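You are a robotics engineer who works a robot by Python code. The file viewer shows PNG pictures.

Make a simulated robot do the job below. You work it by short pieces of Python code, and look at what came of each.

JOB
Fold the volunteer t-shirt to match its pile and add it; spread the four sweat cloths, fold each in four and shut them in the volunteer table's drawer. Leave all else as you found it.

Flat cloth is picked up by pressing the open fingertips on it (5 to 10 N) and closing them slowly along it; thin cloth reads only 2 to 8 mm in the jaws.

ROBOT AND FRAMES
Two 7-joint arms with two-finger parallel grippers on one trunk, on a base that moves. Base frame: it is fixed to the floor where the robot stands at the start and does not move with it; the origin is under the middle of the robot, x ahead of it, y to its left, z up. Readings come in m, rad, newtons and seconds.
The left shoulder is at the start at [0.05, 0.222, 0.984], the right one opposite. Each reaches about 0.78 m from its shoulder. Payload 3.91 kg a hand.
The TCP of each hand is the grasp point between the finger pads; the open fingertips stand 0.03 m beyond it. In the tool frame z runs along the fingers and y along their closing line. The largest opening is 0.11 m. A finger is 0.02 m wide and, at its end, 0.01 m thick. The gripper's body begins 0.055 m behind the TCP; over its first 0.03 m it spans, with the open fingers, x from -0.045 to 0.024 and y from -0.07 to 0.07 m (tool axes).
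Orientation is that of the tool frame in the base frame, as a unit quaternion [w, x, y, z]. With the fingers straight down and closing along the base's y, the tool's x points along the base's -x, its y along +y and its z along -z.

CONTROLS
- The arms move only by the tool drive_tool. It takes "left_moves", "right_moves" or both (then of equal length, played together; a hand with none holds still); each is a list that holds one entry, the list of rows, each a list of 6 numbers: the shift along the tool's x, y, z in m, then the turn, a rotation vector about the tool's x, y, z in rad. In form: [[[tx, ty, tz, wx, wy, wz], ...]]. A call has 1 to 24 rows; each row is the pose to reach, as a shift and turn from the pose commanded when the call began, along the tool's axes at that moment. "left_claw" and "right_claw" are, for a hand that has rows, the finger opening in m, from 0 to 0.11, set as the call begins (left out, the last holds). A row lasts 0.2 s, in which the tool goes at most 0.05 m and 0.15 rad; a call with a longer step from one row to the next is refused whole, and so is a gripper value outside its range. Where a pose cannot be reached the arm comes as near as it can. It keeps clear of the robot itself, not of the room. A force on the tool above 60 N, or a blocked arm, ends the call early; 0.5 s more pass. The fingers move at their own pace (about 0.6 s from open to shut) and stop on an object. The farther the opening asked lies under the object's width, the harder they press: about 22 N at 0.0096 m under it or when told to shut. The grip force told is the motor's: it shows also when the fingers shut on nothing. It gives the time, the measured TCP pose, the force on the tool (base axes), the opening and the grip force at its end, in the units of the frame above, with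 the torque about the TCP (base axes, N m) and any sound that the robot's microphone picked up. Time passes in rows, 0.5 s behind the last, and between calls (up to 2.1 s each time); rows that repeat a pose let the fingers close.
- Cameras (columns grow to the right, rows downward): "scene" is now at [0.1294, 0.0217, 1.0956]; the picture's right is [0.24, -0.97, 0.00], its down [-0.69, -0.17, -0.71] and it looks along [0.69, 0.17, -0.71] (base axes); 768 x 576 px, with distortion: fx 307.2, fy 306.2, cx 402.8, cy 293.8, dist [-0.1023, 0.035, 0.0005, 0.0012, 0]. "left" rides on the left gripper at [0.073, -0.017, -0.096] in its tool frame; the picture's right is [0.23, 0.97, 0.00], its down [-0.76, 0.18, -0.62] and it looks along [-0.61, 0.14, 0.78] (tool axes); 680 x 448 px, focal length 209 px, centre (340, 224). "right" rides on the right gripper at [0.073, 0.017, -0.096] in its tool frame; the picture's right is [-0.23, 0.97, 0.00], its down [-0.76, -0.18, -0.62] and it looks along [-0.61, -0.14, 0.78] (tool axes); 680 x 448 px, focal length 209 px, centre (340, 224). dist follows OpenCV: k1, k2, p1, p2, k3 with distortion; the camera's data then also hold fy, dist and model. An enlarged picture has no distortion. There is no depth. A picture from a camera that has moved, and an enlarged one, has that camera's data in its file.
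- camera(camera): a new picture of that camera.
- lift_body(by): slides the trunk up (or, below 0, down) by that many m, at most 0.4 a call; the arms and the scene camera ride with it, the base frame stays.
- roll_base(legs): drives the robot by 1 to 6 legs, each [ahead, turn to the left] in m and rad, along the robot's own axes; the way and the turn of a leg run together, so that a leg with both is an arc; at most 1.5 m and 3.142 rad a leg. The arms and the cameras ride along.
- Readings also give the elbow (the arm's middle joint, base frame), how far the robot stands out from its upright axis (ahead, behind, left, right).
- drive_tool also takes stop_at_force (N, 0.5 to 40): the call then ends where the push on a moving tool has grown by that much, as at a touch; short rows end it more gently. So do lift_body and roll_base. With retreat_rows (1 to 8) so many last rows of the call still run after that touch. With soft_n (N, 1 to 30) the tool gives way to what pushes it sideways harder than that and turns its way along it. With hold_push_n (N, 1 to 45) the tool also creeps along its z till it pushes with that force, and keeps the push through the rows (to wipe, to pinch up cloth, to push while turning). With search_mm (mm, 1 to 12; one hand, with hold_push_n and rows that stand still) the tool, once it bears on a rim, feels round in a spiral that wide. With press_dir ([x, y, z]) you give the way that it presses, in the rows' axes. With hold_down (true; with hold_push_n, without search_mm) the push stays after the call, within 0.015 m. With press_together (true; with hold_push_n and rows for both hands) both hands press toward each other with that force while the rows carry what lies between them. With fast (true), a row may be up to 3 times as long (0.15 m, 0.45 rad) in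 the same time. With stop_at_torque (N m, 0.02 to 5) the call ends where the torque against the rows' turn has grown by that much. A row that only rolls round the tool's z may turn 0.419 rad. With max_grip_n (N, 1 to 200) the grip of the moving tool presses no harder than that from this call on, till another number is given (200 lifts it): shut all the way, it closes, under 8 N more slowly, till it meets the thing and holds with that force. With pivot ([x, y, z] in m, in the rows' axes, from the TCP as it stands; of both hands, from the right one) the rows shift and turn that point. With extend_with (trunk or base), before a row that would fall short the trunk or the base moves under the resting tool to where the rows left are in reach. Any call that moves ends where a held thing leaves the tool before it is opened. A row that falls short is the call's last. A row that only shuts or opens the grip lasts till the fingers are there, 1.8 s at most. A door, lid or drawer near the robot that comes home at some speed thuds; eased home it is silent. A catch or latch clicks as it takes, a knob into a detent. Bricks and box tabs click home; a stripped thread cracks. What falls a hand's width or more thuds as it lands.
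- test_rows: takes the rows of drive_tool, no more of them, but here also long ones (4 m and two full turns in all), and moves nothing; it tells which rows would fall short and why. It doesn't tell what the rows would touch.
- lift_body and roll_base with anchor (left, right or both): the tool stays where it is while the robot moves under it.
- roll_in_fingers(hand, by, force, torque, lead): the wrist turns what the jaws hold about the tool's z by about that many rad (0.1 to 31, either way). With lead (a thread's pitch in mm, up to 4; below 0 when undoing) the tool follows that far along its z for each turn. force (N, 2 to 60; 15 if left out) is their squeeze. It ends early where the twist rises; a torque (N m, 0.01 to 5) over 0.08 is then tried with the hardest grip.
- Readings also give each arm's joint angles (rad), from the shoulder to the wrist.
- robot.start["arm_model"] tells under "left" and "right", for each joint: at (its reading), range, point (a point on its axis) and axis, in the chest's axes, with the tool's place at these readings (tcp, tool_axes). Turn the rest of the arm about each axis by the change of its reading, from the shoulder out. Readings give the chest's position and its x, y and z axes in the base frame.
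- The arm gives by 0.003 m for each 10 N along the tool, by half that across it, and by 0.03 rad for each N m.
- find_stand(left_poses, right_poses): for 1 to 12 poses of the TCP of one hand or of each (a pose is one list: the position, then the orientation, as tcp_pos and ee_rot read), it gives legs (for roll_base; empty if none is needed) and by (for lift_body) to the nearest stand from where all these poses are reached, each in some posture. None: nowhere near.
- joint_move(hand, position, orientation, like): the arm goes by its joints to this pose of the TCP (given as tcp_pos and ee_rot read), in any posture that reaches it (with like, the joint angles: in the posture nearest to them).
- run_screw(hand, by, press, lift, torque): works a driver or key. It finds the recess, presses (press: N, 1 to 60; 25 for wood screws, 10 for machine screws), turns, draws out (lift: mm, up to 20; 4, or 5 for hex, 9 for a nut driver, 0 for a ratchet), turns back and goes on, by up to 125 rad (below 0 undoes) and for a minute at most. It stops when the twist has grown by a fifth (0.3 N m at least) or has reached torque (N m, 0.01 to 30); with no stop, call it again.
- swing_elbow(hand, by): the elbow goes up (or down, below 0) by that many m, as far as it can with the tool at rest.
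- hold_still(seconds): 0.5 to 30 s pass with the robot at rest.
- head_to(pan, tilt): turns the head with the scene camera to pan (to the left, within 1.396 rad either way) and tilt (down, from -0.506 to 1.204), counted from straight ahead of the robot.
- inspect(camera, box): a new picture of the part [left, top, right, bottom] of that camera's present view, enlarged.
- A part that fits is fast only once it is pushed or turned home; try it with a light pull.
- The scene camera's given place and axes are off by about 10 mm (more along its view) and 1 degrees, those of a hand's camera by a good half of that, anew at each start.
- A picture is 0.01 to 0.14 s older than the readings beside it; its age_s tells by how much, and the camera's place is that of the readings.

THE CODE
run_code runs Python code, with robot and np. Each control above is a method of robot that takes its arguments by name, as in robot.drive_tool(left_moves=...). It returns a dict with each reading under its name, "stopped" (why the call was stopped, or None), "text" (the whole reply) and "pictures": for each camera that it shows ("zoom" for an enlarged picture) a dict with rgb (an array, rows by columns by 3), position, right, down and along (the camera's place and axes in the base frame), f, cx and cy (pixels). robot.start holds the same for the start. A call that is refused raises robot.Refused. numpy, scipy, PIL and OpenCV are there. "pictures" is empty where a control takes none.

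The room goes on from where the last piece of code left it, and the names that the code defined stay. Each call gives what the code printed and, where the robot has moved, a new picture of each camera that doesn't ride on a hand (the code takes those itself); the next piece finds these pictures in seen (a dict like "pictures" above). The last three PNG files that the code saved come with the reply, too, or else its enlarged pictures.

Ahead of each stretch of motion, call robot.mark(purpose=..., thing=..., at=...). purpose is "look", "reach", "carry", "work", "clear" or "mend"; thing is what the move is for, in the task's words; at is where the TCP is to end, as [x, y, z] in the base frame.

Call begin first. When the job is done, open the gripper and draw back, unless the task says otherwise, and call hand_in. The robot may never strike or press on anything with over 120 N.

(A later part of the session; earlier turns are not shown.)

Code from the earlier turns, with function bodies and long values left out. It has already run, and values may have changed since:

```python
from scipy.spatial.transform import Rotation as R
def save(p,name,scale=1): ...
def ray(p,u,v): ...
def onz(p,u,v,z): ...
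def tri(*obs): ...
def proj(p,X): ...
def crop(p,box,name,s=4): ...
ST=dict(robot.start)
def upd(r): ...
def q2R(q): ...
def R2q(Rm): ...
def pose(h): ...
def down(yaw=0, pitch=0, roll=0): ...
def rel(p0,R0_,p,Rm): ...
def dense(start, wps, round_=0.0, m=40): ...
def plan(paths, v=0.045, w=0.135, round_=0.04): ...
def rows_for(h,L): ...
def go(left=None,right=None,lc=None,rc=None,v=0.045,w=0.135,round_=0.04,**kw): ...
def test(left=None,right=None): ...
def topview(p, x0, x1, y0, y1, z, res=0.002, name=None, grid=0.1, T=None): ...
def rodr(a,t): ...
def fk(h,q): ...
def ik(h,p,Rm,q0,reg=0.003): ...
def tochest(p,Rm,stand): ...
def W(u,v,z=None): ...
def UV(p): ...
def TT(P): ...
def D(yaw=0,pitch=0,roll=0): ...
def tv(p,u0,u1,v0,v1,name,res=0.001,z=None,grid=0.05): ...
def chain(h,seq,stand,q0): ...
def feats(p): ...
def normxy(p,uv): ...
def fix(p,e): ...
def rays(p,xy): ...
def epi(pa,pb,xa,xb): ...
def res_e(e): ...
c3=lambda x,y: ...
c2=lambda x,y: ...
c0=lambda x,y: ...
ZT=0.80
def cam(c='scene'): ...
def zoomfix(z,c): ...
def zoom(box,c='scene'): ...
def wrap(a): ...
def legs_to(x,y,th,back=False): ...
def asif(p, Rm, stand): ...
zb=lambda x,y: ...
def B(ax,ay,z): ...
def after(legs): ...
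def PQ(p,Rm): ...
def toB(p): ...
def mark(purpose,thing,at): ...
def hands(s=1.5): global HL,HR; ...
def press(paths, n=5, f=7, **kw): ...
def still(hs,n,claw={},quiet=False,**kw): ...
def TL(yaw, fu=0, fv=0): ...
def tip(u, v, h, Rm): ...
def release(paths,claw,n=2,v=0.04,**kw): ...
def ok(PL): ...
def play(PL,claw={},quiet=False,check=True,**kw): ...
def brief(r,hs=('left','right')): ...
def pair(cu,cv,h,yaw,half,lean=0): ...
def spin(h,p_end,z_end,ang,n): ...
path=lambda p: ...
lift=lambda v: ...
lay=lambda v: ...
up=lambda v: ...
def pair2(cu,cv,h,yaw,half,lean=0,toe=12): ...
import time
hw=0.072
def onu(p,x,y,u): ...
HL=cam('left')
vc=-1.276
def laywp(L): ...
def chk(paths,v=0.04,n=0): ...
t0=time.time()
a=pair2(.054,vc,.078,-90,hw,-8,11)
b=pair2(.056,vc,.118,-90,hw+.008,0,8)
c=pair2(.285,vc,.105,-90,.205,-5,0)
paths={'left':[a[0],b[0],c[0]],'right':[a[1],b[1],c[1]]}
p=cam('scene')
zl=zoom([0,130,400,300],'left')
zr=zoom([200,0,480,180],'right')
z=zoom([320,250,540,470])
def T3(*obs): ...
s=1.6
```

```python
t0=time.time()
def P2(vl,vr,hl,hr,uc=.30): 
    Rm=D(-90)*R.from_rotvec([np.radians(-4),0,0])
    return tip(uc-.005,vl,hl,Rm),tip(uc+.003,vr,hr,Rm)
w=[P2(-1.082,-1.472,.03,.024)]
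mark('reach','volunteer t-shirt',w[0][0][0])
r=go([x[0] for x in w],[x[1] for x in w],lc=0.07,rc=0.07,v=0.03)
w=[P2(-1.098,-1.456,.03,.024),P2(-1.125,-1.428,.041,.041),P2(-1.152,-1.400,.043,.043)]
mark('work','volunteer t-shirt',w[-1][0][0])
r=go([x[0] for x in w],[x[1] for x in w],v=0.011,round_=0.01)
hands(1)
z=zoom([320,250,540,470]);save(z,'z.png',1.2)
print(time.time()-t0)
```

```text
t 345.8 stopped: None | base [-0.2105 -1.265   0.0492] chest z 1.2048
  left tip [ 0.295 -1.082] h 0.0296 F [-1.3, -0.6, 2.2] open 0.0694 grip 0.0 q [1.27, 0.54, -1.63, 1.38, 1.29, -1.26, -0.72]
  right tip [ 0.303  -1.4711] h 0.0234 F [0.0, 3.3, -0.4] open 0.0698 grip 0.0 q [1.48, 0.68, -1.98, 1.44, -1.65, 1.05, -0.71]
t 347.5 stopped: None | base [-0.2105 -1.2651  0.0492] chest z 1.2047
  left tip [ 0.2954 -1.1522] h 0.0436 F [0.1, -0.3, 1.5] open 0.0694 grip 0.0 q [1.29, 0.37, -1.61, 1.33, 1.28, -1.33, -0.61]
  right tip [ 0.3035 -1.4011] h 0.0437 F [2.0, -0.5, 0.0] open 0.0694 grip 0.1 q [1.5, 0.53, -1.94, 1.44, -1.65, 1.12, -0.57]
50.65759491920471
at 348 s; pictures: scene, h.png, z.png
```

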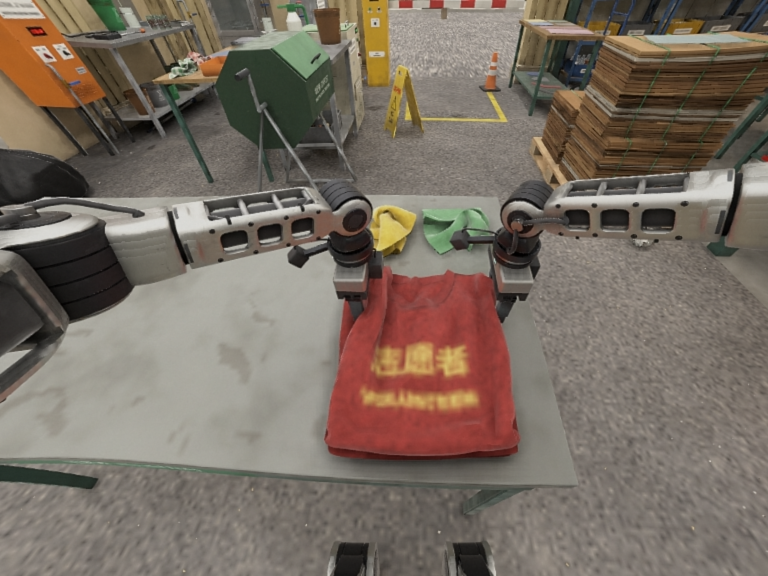

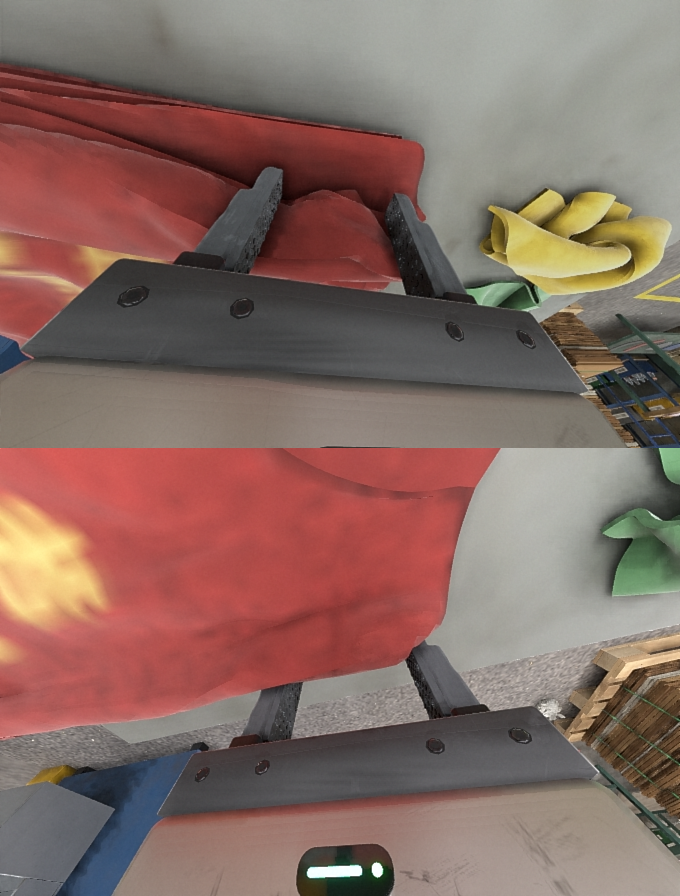

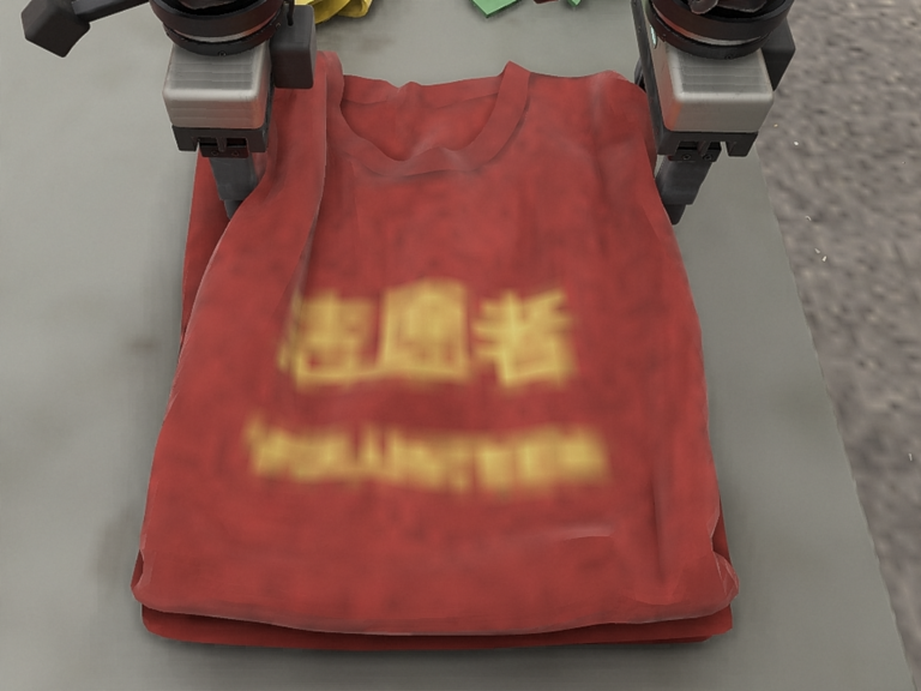

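```python
t0=time.time()
w=[P2(-1.125,-1.428,.043,.041),P2(-1.085,-1.468,.040,.036),P2(-1.06,-1.485,.09,.09)]
mark('clear','volunteer t-shirt',w[-1][0][0])
r=go([x[0] for x in w],[x[1] for x in w],v=0.018,round_=0.015)
hands(1)
z=zoom([300,250,540,470]);save(z,'z.png',1.2)
p=cam('scene');tv(p,-0.05,0.8,-1.6,-0.9,'t.png',z=ZT+0.048)
print(time.time()-t0)
```

```text
t 349.7 stopped: None | base [-0.2105 -1.265   0.0492] chest z 1.2026
  left tip [ 0.295  -1.0591] h 0.0897 F [0.1, 0.1, 0.5] open 0.0694 grip 0.0 q [1.37, 0.63, -1.58, 1.48, 1.37, -1.38, -0.76]
  right tip [ 0.3024 -1.4847] h 0.0895 F [1.3, 1.1, 0.6] open 0.0698 grip 0.1 q [1.62, 0.78, -1.96, 1.55, -1.58, 1.17, -0.74]
42.399686098098755
at 350 s; pictures: scene, h.png, z.png, t.png
```

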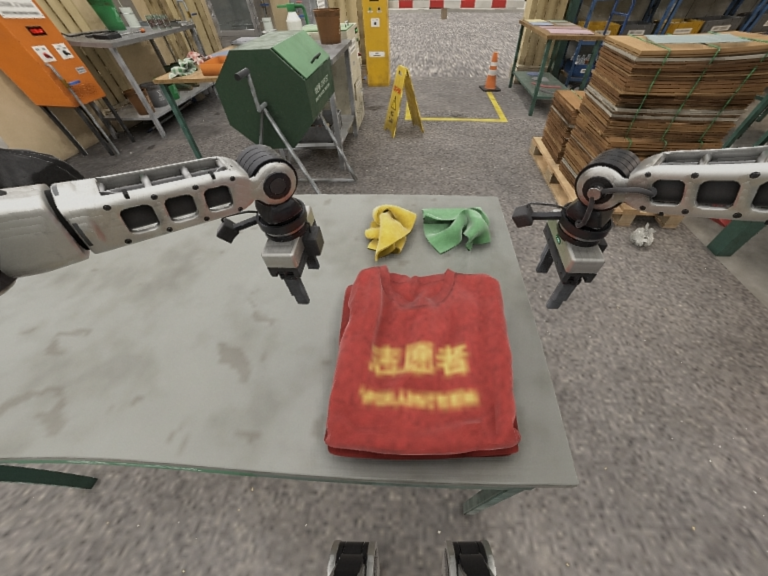

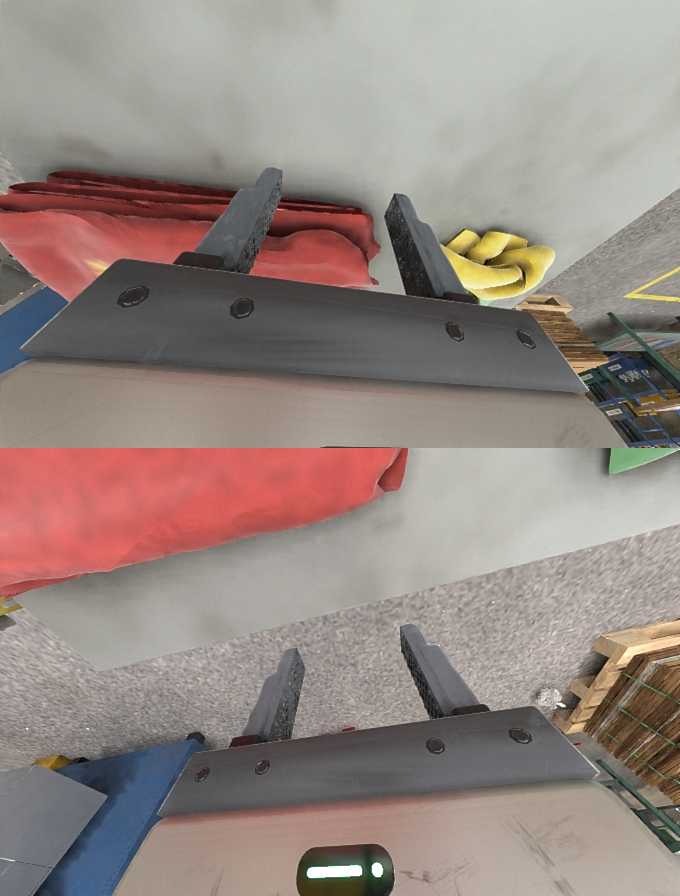

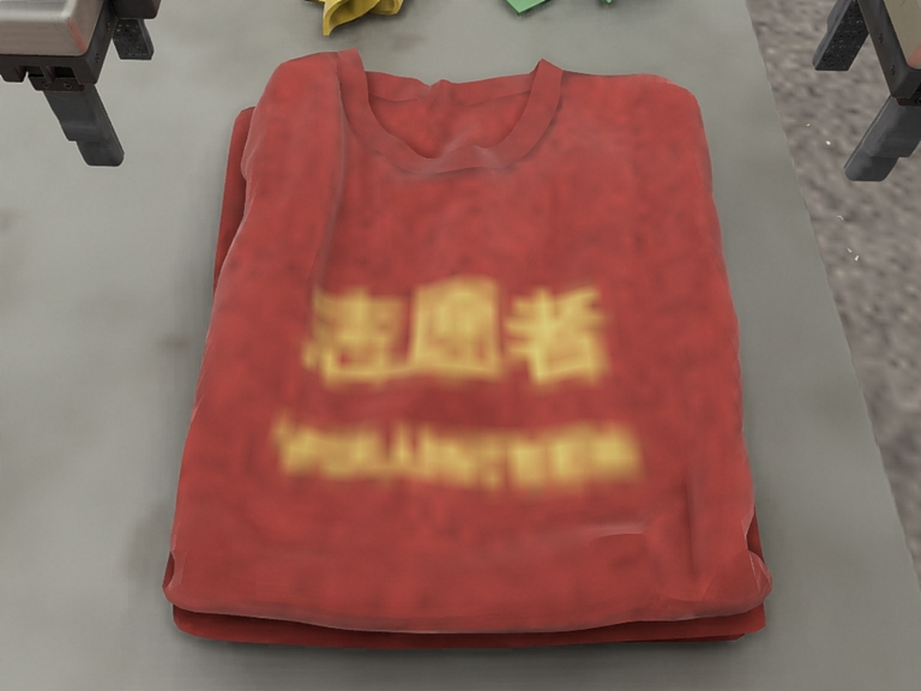

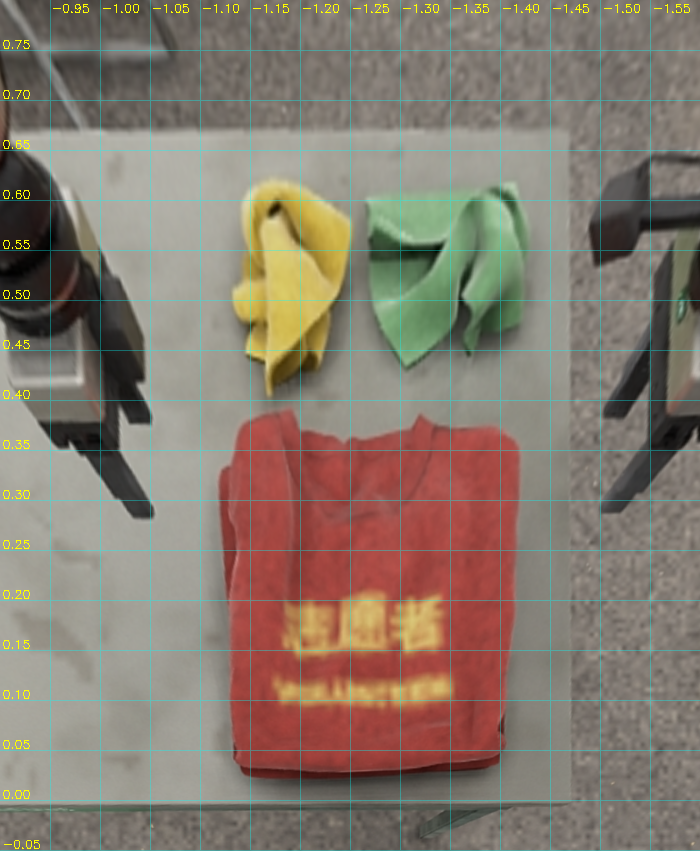

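```python
zl=zoom([200,170,420,315],'left');save(zl,'zl.png',1.6)
z=zoom([330,250,440,335]);save(z,'z.png',1.4)
```

```text
at 350 s; pictures: zl.png, z.png
```

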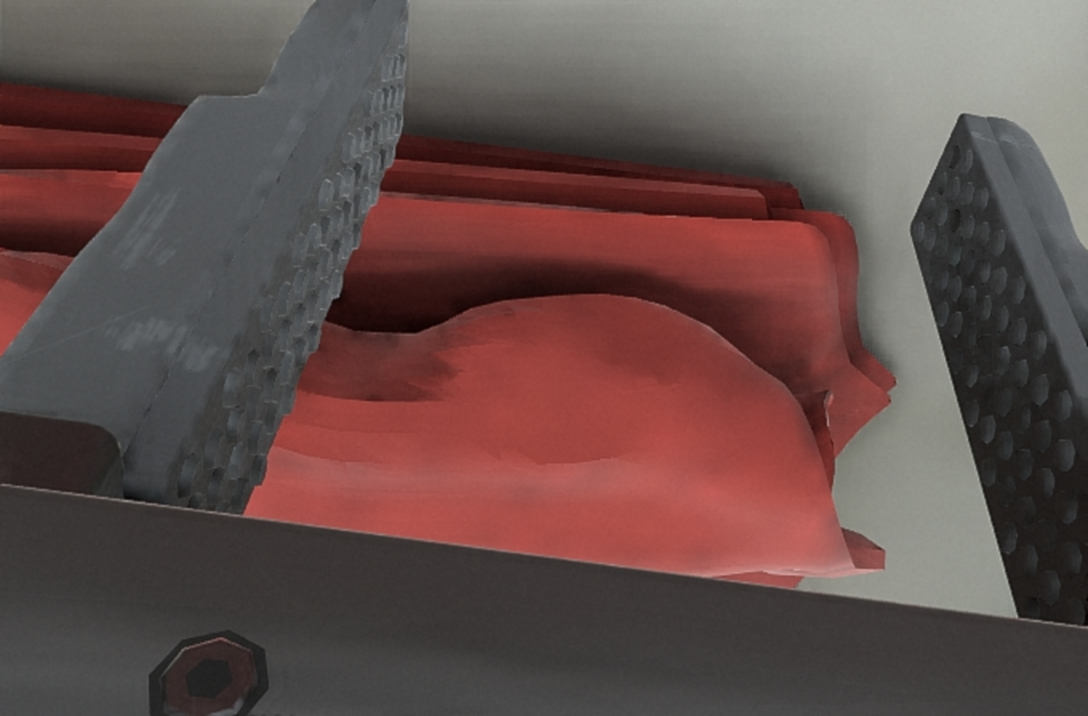

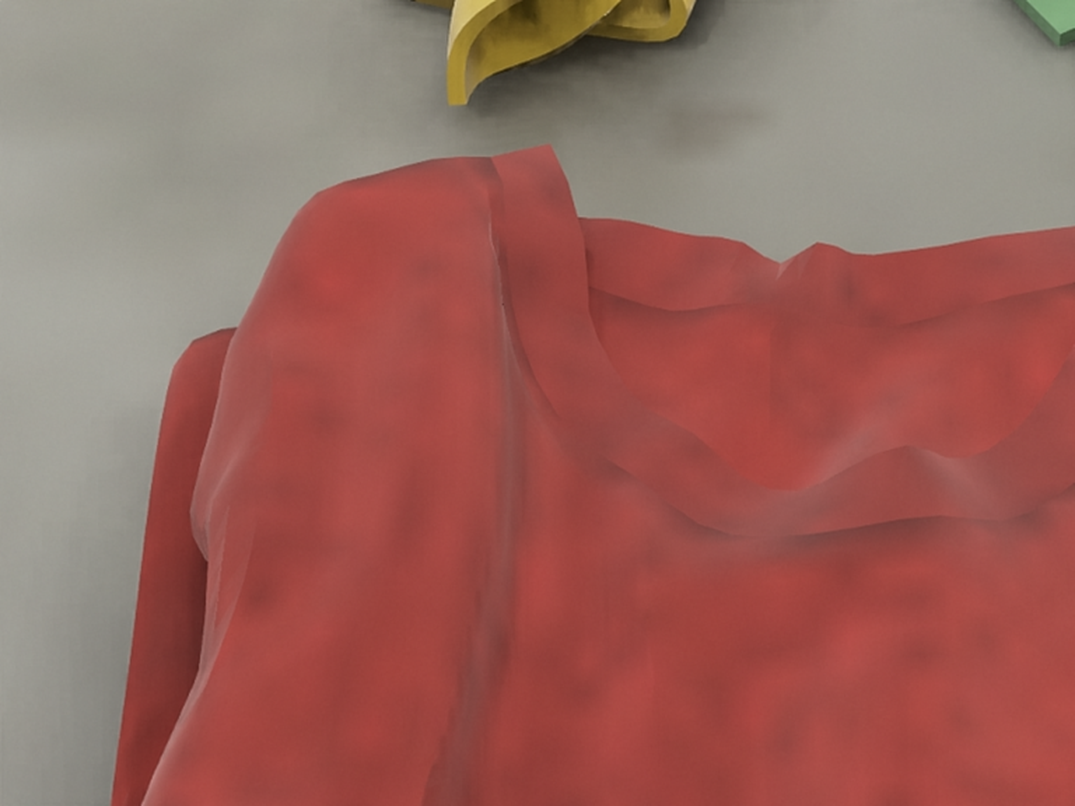

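```python
print('collar tip',T3((z,550/1.4,146/1.4),(zl,884/1.6,565/1.6)))
print('shoulder',T3((z,320/1.4,192/1.4),(zl,825/1.6,440/1.6)))
print('shoulder top',T3((z,440/1.4,158/1.4),(zl,848/1.6,560/1.6)))
print('bulge',T3((z,192/1.4,510/1.4),(zl,540/1.6,297/1.6)))
print('pile corner',T3((z,188/1.4,345/1.4),(zl,815/1.6,225/1.6)))
```

```text
collar tip (array([ 0.3779, -1.194 ,  0.0614]), array([0.0006, 0.0006]))
shoulder (array([ 0.3493, -1.1475,  0.068 ]), array([0.004, 0.004]))
shoulder top (array([ 0.3584, -1.1735,  0.0759]), array([0.0005, 0.0005]))
bulge (array([ 0.2818, -1.1298,  0.0503]), array([0.001, 0.001]))
pile corner (array([ 0.3419, -1.1159,  0.0307]), array([0.002, 0.002]))
at 350 s; pictures: none, as the robot has not moved
```

```python
t0=time.time()
Rm=D(-90)*R.from_rotvec([np.radians(-4),0,0])
mark('work','volunteer t-shirt',tip(.305,-1.155,.054,Rm)[0])
r=go(left=[tip(.305,-1.14,.105,Rm),tip(.305,-1.172,.095,Rm),tip(.305,-1.170,.062,Rm),tip(.305,-1.157,.052,Rm),tip(.305,-1.153,.052,Rm)],lc=0.045,v=0.022,round_=0.012)
mark('clear','volunteer t-shirt',tip(.33,-1.08,.13,Rm)[0])
r=go(left=[tip(.305,-1.15,.10,Rm),tip(.33,-1.08,.13,Rm)],v=0.035,round_=0.02)
hands(1)
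z=zoom([300,250,540,470]);save(z,'z.png',1.2)
p=cam('scene');tv(p,-0.05,0.8,-1.6,-0.9,'t.png',z=ZT+0.048)
print(time.time()-t0)
```

```text
t 351.8 stopped: None | base [-0.2105 -1.2651  0.0492] chest z 1.2042
  left tip [ 0.3054 -1.1548] h 0.0539 F [0.0, -1.0, 6.4] open 0.0445 grip 0.0 q [1.31, 0.35, -1.6, 1.28, 1.31, -1.34, -0.65]
t 353.8 stopped: None | base [-0.2105 -1.265   0.0492] chest z 1.204
  left tip [ 0.3296 -1.0787] h 0.1287 F [-1.5, 0.5, 1.7] open 0.0445 grip 0.1 q [1.44, 0.52, -1.54, 1.3, 1.43, -1.45, -0.82]
62.210389852523804
at 354 s; pictures: scene, h.png, z.png, t.png
```

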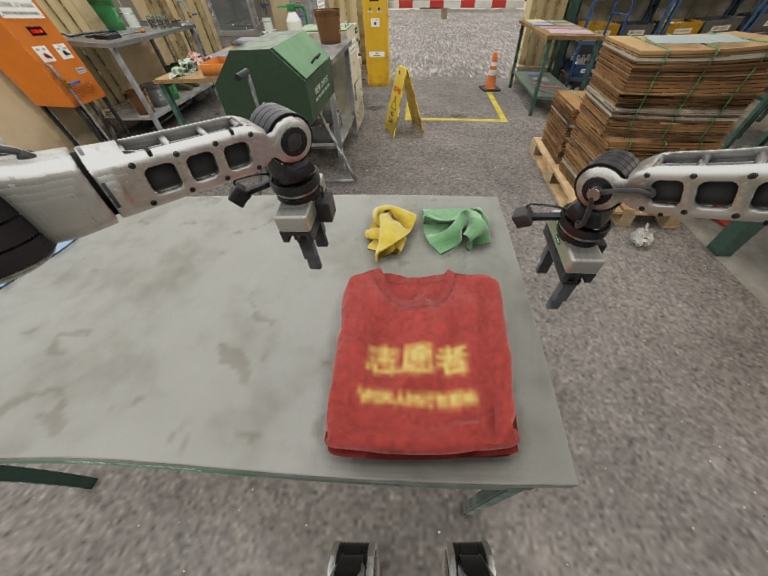

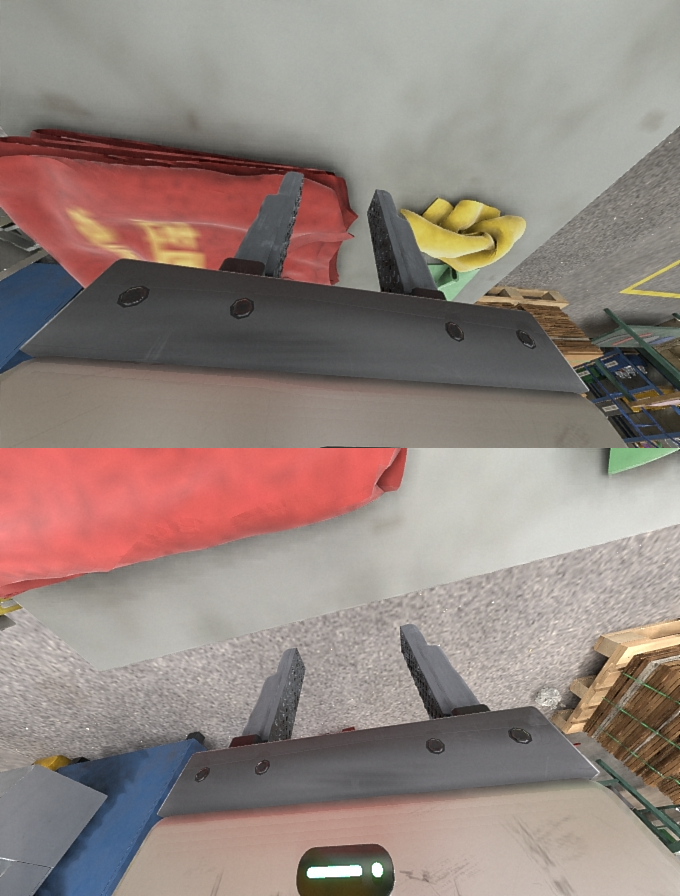

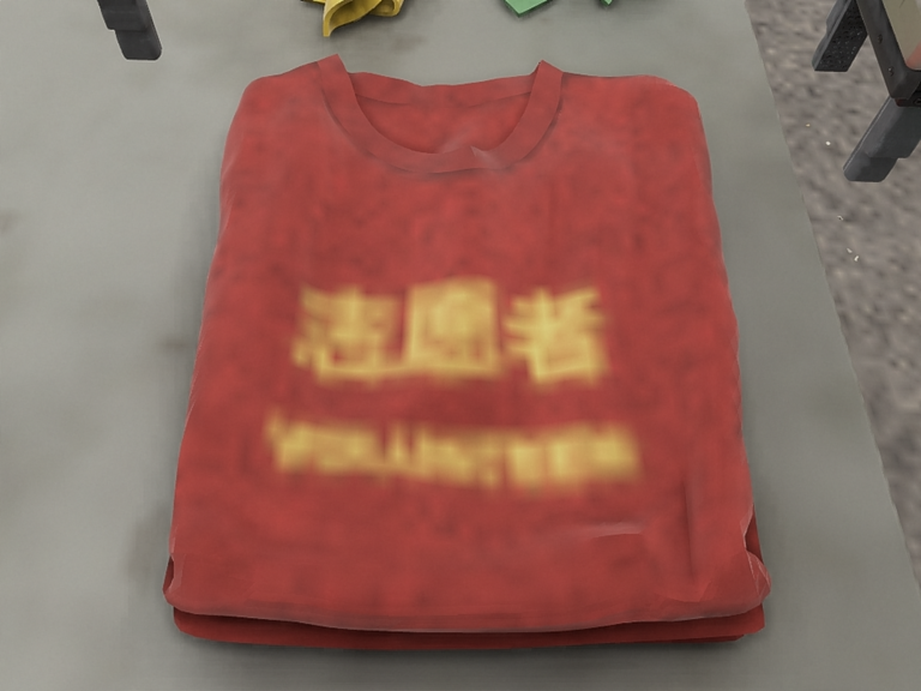

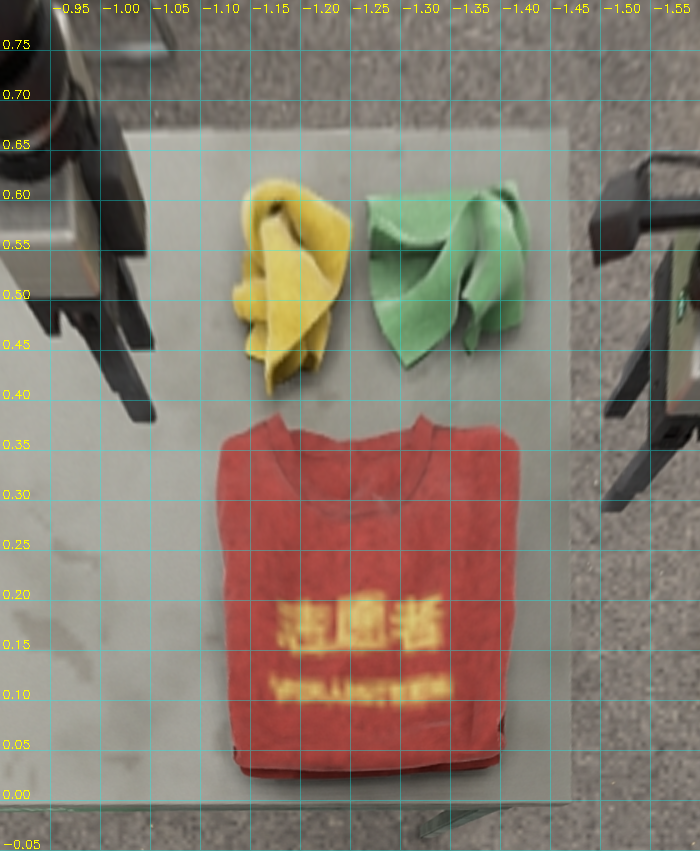

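```python
zy=zoom([350,195,430,270]);save(zy,'zy.png',1.4)
zg=zoom([412,195,502,262]);save(zg,'zg.png',1.4)
zl=zoom([385,175,545,300],'left');save(zl,'zl.png',1.5)
```

```text
at 354 s; pictures: zy.png, zg.png, zl.png
```

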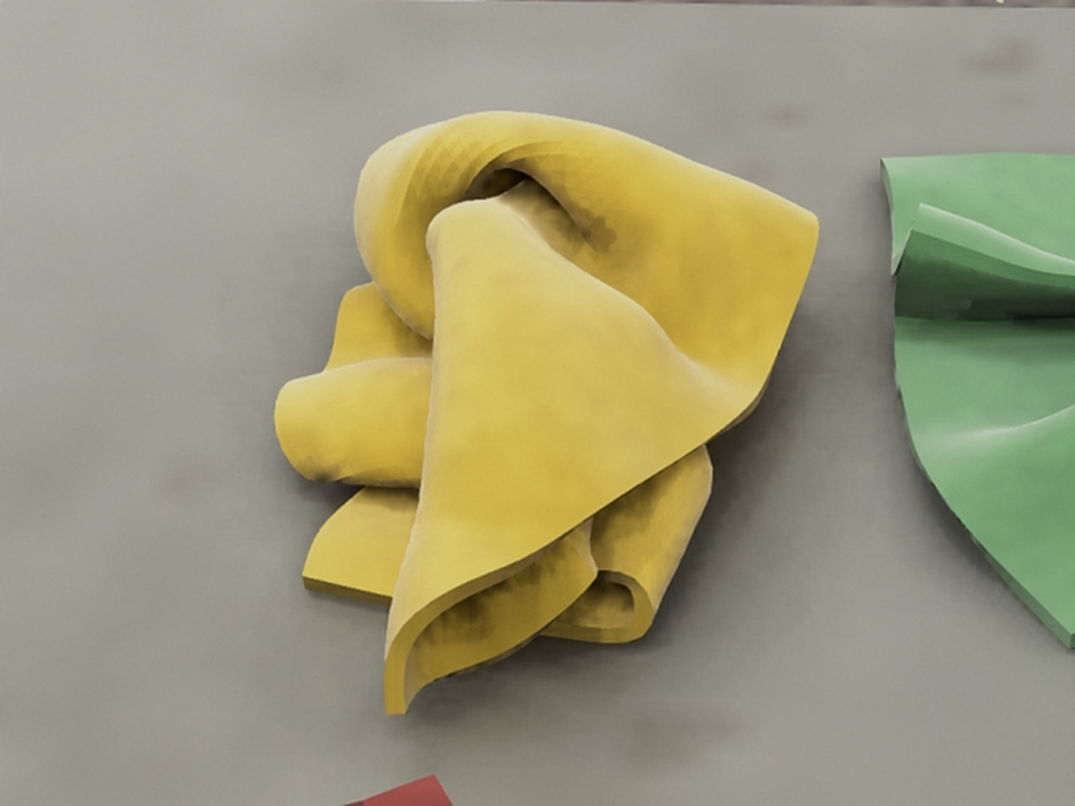

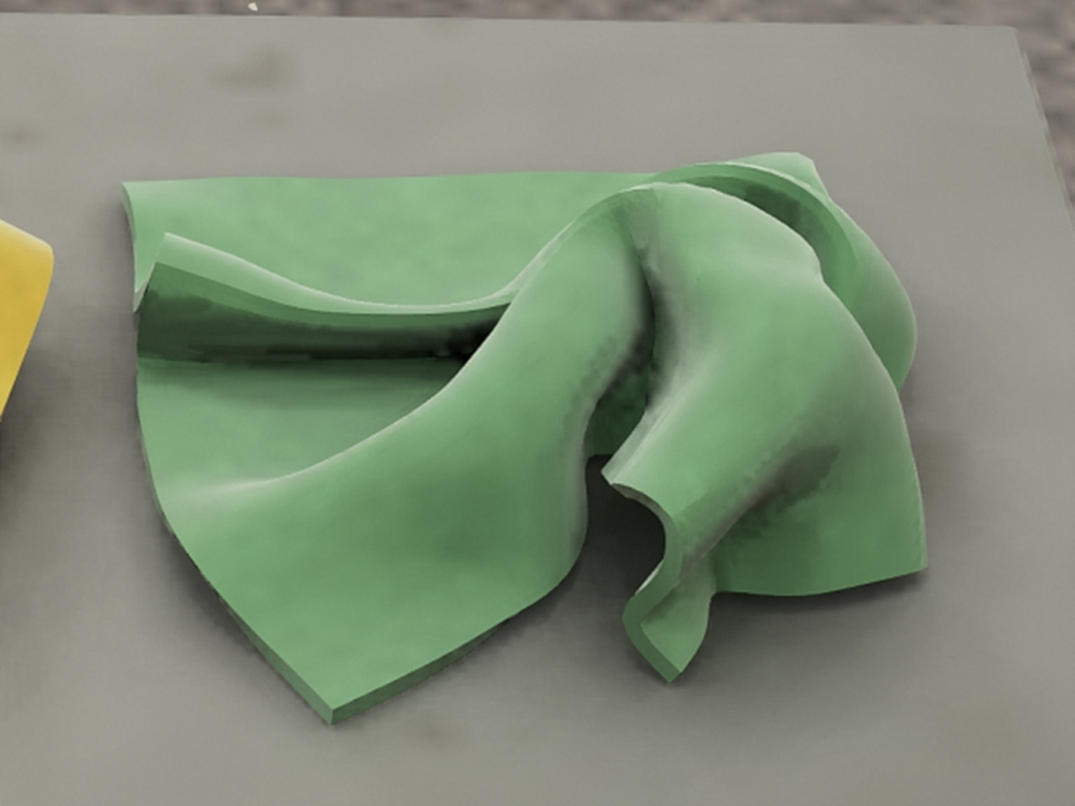

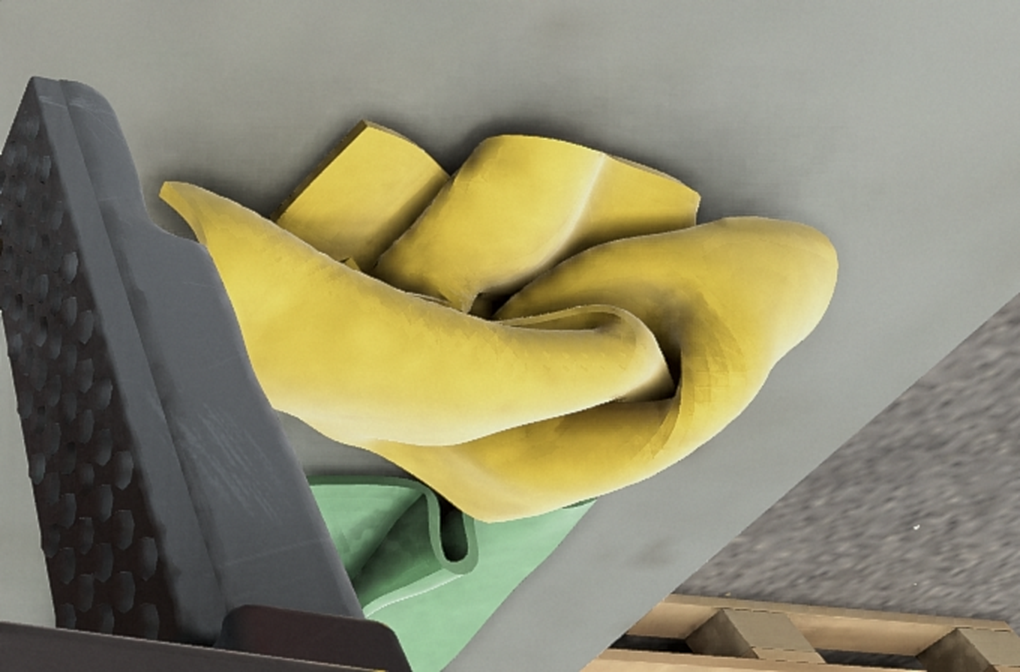

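```python
print('yA',T3((zy,395/1.4,712/1.4),(zl,163/1.5,185/1.5)))
print('yB',T3((zy,304/1.4,578/1.4),(zl,365/1.5,122/1.5)))
print('yC?',T3((zy,347/1.4,291/1.4),(zl,698/1.5,192/1.5)))
print('y hump',T3((zy,432/1.4,225/1.4),(zl,625/1.5,315/1.5)))
print('y right',T3((zy,817/1.4,220/1.4),(zl,490/1.5,521/1.5)))
for n,px in dict(gA=(333,722),gB=(672,682),gC=(926,570)).items(): print(n,UV(onz(zg,px[0]/1.4,px[1]/1.4,ZT+.001)).round(3))
print('gA edges',UV(onz(zg,160/1.4,510/1.4,ZT+.002)).round(3),UV(onz(zg,560/1.4,585/1.4,ZT+.002)).round(3))
print('yB edges',UV(onz(zy,365/1.4,488/1.4,ZT+.004)).round(3),UV(onz(zy,392/1.4,596/1.4,ZT+.004)).round(3))
HR=cam('right');zr=zoom([520,0,680,110],'right');save(zr,'zr.png',1.2)
```

```text
yA (array([ 0.4518, -1.1614,  0.0022]), array([0.001, 0.001]))
yB (array([ 0.5037, -1.1344, -0.0042]), array([0.0008, 0.0008]))
yC? (array([ 0.6097, -1.1335,  0.0018]), array([0.0009, 0.0009]))
y hump (array([ 0.5837, -1.1596,  0.0358]), array([0.0027, 0.0027]))
y right (array([ 0.6015, -1.2522,  0.031 ]), array([0.0008, 0.0008]))
gA [ 0.481 -1.312]
gB [ 0.496 -1.382]
gC [ 0.534 -1.439]
gA edges [ 0.547 -1.277] [ 0.525 -1.361]
yB edges [ 0.528 -1.147] [ 0.49  -1.157]
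at 354 s; pictures: zr.png
```

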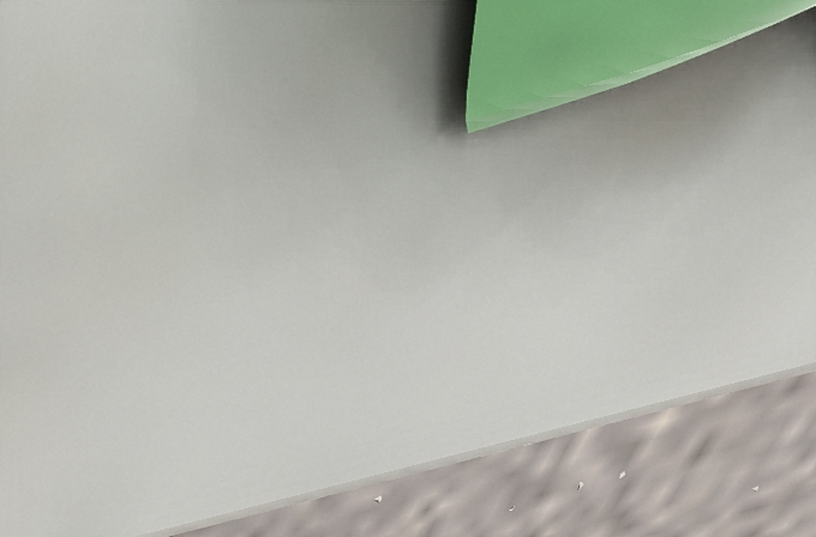

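```python
def stand_now(dz=0,du=0):
    x,y,t=ST['robot x, y, heading'];return (x+du*np.cos(t),y+du*np.sin(t),t,ST['chest position'][2]+dz)
def reach(h,P,st=None,q0=None):
    st=st or stand_now();p,Rm=tochest(P[0],P[1],st)
    return ik(h,p,Rm,np.array(ST[h+'_joint angles']) if q0 is None else q0)
for dz in(0,-.1,-.15):
  for lean in(25,32,40,47):
    out=[]
    for h,u,v in(('left',.478,-1.168),('right',.512,-1.312)):
        for yaw in(0,-180,-90):
            q0=np.array(ST[h+'_joint angles']);q0[6]+=-np.radians(yaw+90)*(1 if True else 1)*(-1)
            q,e,er=reach(h,tip(u,v,.006,TL(yaw,lean)),stand_now(dz),q0)
            out.append('%s%d:%.3f/%.2f q4 %.2f'%(h[0],yaw,e,er,q[3]))
    print(dz,lean,' '.join(out))
```

```text
0 25 l0:0.012/0.04 q4 0.15 l-180:0.012/0.04 q4 0.15 l-90:0.012/0.04 q4 0.15 r0:0.028/0.09 q4 0.15 r-180:0.033/1.03 q4 0.62 r-90:0.028/0.09 q4 0.14
0 32 l0:0.001/0.00 q4 0.25 l-180:0.001/0.00 q4 0.24 l-90:0.001/0.00 q4 0.25 r0:0.017/0.05 q4 0.15 r-180:0.037/1.02 q4 0.80 r-90:0.017/0.05 q4 0.14
0 40 l0:0.000/0.00 q4 0.59 l-180:0.000/0.00 q4 0.59 l-90:0.000/0.00 q4 0.59 r0:0.006/0.01 q4 0.14 r-180:0.006/0.01 q4 0.14 r-90:0.006/0.01 q4 0.16
0 47 l0:0.000/0.00 q4 0.72 l-180:0.000/0.00 q4 0.72 l-90:0.000/0.00 q4 0.72 r0:0.000/0.00 q4 0.32 r-180:0.000/0.00 q4 0.32 r-90:0.000/0.00 q4 0.32
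-0.1 25 l0:0.000/0.00 q4 0.47 l-180:0.000/0.00 q4 0.47 l-90:0.000/0.00 q4 0.47 r0:0.010/0.04 q4 0.16 r-180:0.033/1.02 q4 0.84 r-90:0.010/0.04 q4 0.15
-0.1 32 l0:0.000/0.00 q4 0.76 l-180:0.000/0.00 q4 0.76 l-90:0.000/0.00 q4 0.76 r0:0.001/0.00 q4 0.42 r-180:0.039/1.00 q4 1.04 r-90:0.000/0.00 q4 0.40
-0.1 40 l0:0.000/0.00 q4 0.95 l-180:0.000/0.00 q4 0.95 l-90:0.000/0.00 q4 0.95 r0:0.000/0.00 q4 0.71 r-180:0.000/0.00 q4 0.71 r-90:0.000/0.00 q4 0.71
-0.1 47 l0:0.000/0.00 q4 1.06 l-180:0.000/0.00 q4 1.06 l-90:0.000/0.00 q4 1.06 r0:0.000/0.00 q4 0.85 r-180:0.000/0.00 q4 0.85 r-90:0.000/0.00 q4 0.85
-0.15 25 l0:0.000/0.00 q4 0.58 l-180:0.000/0.00 q4 0.58 l-90:0.000/0.00 q4 0.58 r0:0.006/0.02 q4 0.18 r-180:0.034/1.01 q4 0.88 r-90:0.006/0.02 q4 0.16
-0.15 32 l0:0.000/0.00 q4 0.84 l-180:0.000/0.00 q4 0.84 l-90:0.000/0.00 q4 0.84 r0:0.001/0.00 q4 0.56 r-180:0.042/1.00 q4 1.12 r-90:0.000/0.00 q4 0.55
-0.15 40 l0:0.000/0.00 q4 1.03 l-180:0.000/0.00 q4 1.03 l-90:0.000/0.00 q4 1.03 r0:0.000/0.00 q4 0.81 r-180:0.000/0.00 q4 0.81 r-90:0.000/0.00 q4 0.81
-0.15 47 l0:0.000/0.00 q4 1.14 l-180:0.000/0.00 q4 1.14 l-90:0.000/0.00 q4 1.14 r0:0.000/0.00 q4 0.96 r-180:0.000/0.00 q4 0.95 r-90:0.000/0.00 q4 0.95
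at 354 s; pictures: none, as the robot has not moved
```

```python
def LN(dirn,lean,yaw):
    # tips lean by `lean` towards the direction `dirn` (deg from +u to +v); yaw absolute
    return TL(yaw,lean*np.cos(np.radians(dirn)),lean*np.sin(np.radians(dirn)))
RY=LN(-8,38,-188)
for lean in(44,48,52):
    RG=LN(10,lean,-170)
    q0=np.array(ST['right_joint angles']);q0[6]-=1.4
    print(lean,[np.round(x,3) for x in reach('right',tip(.521,-1.321,.008,RG),None,q0)])
RG=LN(10,50,-170)
def back(P,d): return (P[0]-P[1].apply([0,0,d]),P[1])
def up(P,d): return (P[0]+np.array([0,0,d]),P[1])
gy=tip(.476,-1.170,.008,RY);gg=tip(.521,-1.321,.010,RG)
pl=[tip(.43,-1.14,.12,LN(-8,30,-170)),up(back(gy,.012),.035)];pr=[tip(.46,-1.35,.125,LN(10,42,-155)),up(back(gg,.012),.035)]
print(chk({'left':pl+[gy],'right':pr+[gg]}))
print(test(pl+[gy],pr+[gg]))
```

```text
44 [array([ 1.065, -0.125, -0.7  ,  0.211,  0.355, -0.488, -2.838]), np.float64(0.001), np.float64(0.003)]
48 [array([ 1.034, -0.021, -1.104,  0.385,  0.489, -0.458, -2.558]), np.float64(0.0), np.float64(0.002)]
52 [array([ 1.05 ,  0.037, -1.378,  0.468,  0.444, -0.397, -2.241]), np.float64(0.0), np.float64(0.002)]
ok 15
every row is in reach
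at 354 s; pictures: scene
```

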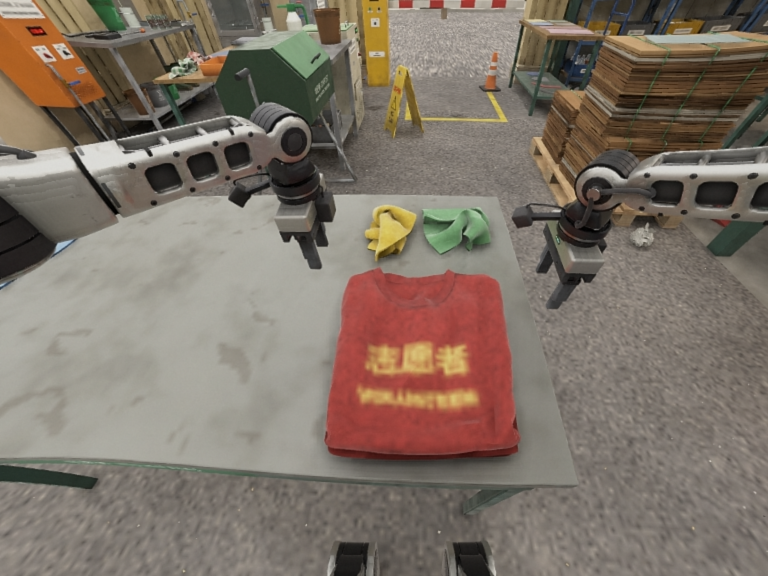

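```python
t0=time.time()
RY=LN(-8,35,-188);RG=LN(10,48,-170)
gy=tip(.476,-1.170,.007,RY);gg=tip(.520,-1.321,.009,RG)
pl=[tip(.43,-1.14,.12,LN(-8,28,-170)),up(back(gy,.008),.035)];pr=[tip(.46,-1.35,.125,LN(10,42,-155)),up(back(gg,.008),.035)]
mark('reach','sweat cloths (yellow and green)',gy[0])
r=go(pl,pr,lc=0.04,rc=0.04)
hands(1.3)
z=zoom([340,180,520,315]);save(z,'z.png',1.2)
print(time.time()-t0)
```

```text
t 357.3 stopped: None | base [-0.2105 -1.265   0.0492] chest z 1.2045
  left tip [ 0.4718 -1.1694] h 0.0484 F [-0.8, 0.1, 4.0] open 0.0398 grip 0.0 q [1.31, 0.13, -1.75, 0.78, 1.11, -0.73, -2.41]
  right tip [ 0.5146 -1.3221] h 0.0492 F [2.0, 1.9, -0.2] open 0.0398 grip 0.0 q [1.24, 0.16, -1.73, 0.74, -2.4, 0.54, 1.02]
5.831897974014282
at 357 s; pictures: scene, h.png, z.png
```

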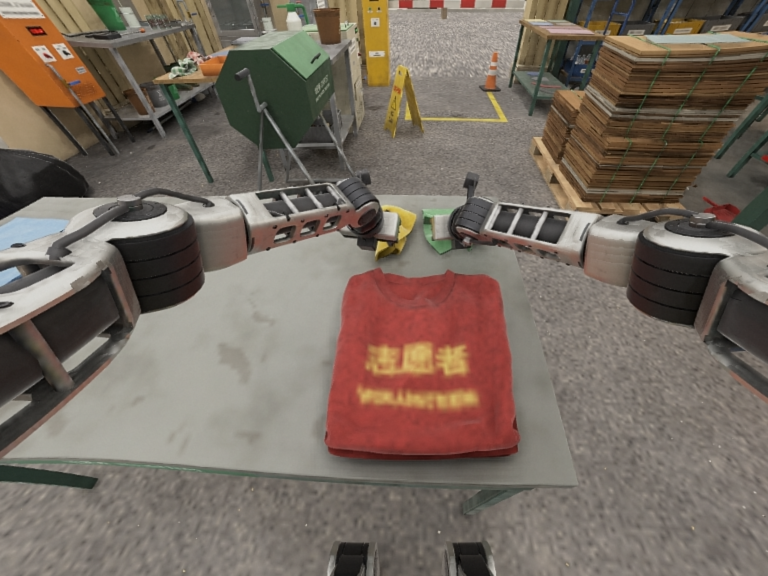

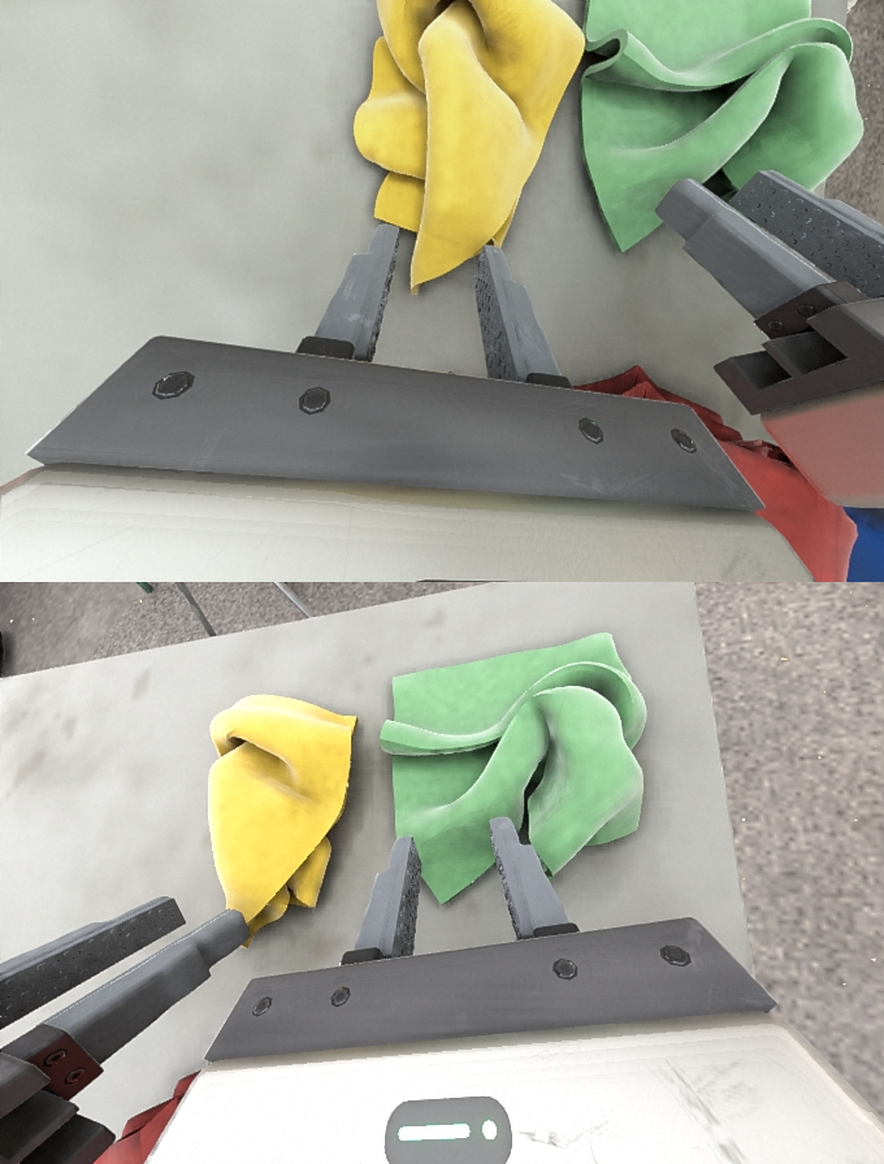

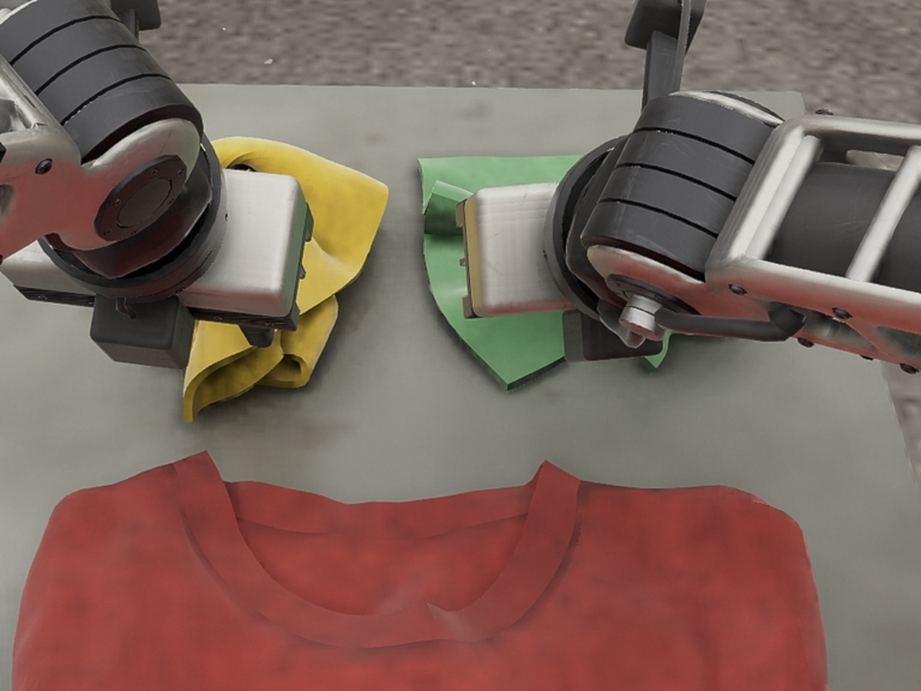

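```python
print('yA',UV(onz(HL,413/1.3,293/1.3,ZT+.003)).round(3),'gA',UV(onz(HR,444/1.3,(904-582.4)/1.3,ZT+.004)).round(3),UV(onz(HL,622/1.3,252/1.3,ZT+.004)).round(3))
print(T3((HR,444/1.3,(904-582.4)/1.3),(HL,622/1.3,252/1.3)))
t0=time.time()
gy=tip(.476,-1.170,.010,RY);gg=tip(.520,-1.321,.012,RG)
PL=plan({'left':[gy],'right':[gg]},v=0.018)
for h in PL: PL[h]+= [PL[h][-1]]*4
r=play(PL,hold_push_n=6,press_dir=[-0.66,0,0.75])
hands(1.3)
print(time.time()-t0)
```

```text
yA [ 0.447 -1.156] gA [ 0.481 -1.316] [ 0.483 -1.313]
(array([ 0.4823, -1.3157,  0.0011]), array([0.0016, 0.0016]))
t 359.0 stopped: None | base [-0.2105 -1.265   0.0492] chest z 1.2046
  left tip [ 0.477  -1.1692] h 0.0228 F [0.6, 0.6, 3.2] open 0.0398 grip 0.0 q [1.24, 0.04, -1.73, 0.59, 1.16, -0.67, -2.52]
  right tip [ 0.5205 -1.3202] h 0.0115 F [1.1, 0.8, 5.4] open 0.0398 grip 0.0 q [1.15, 0.02, -1.72, 0.42, -2.26, 0.38, 0.83]
6.571490287780762
at 359 s; pictures: scene, h.png
```

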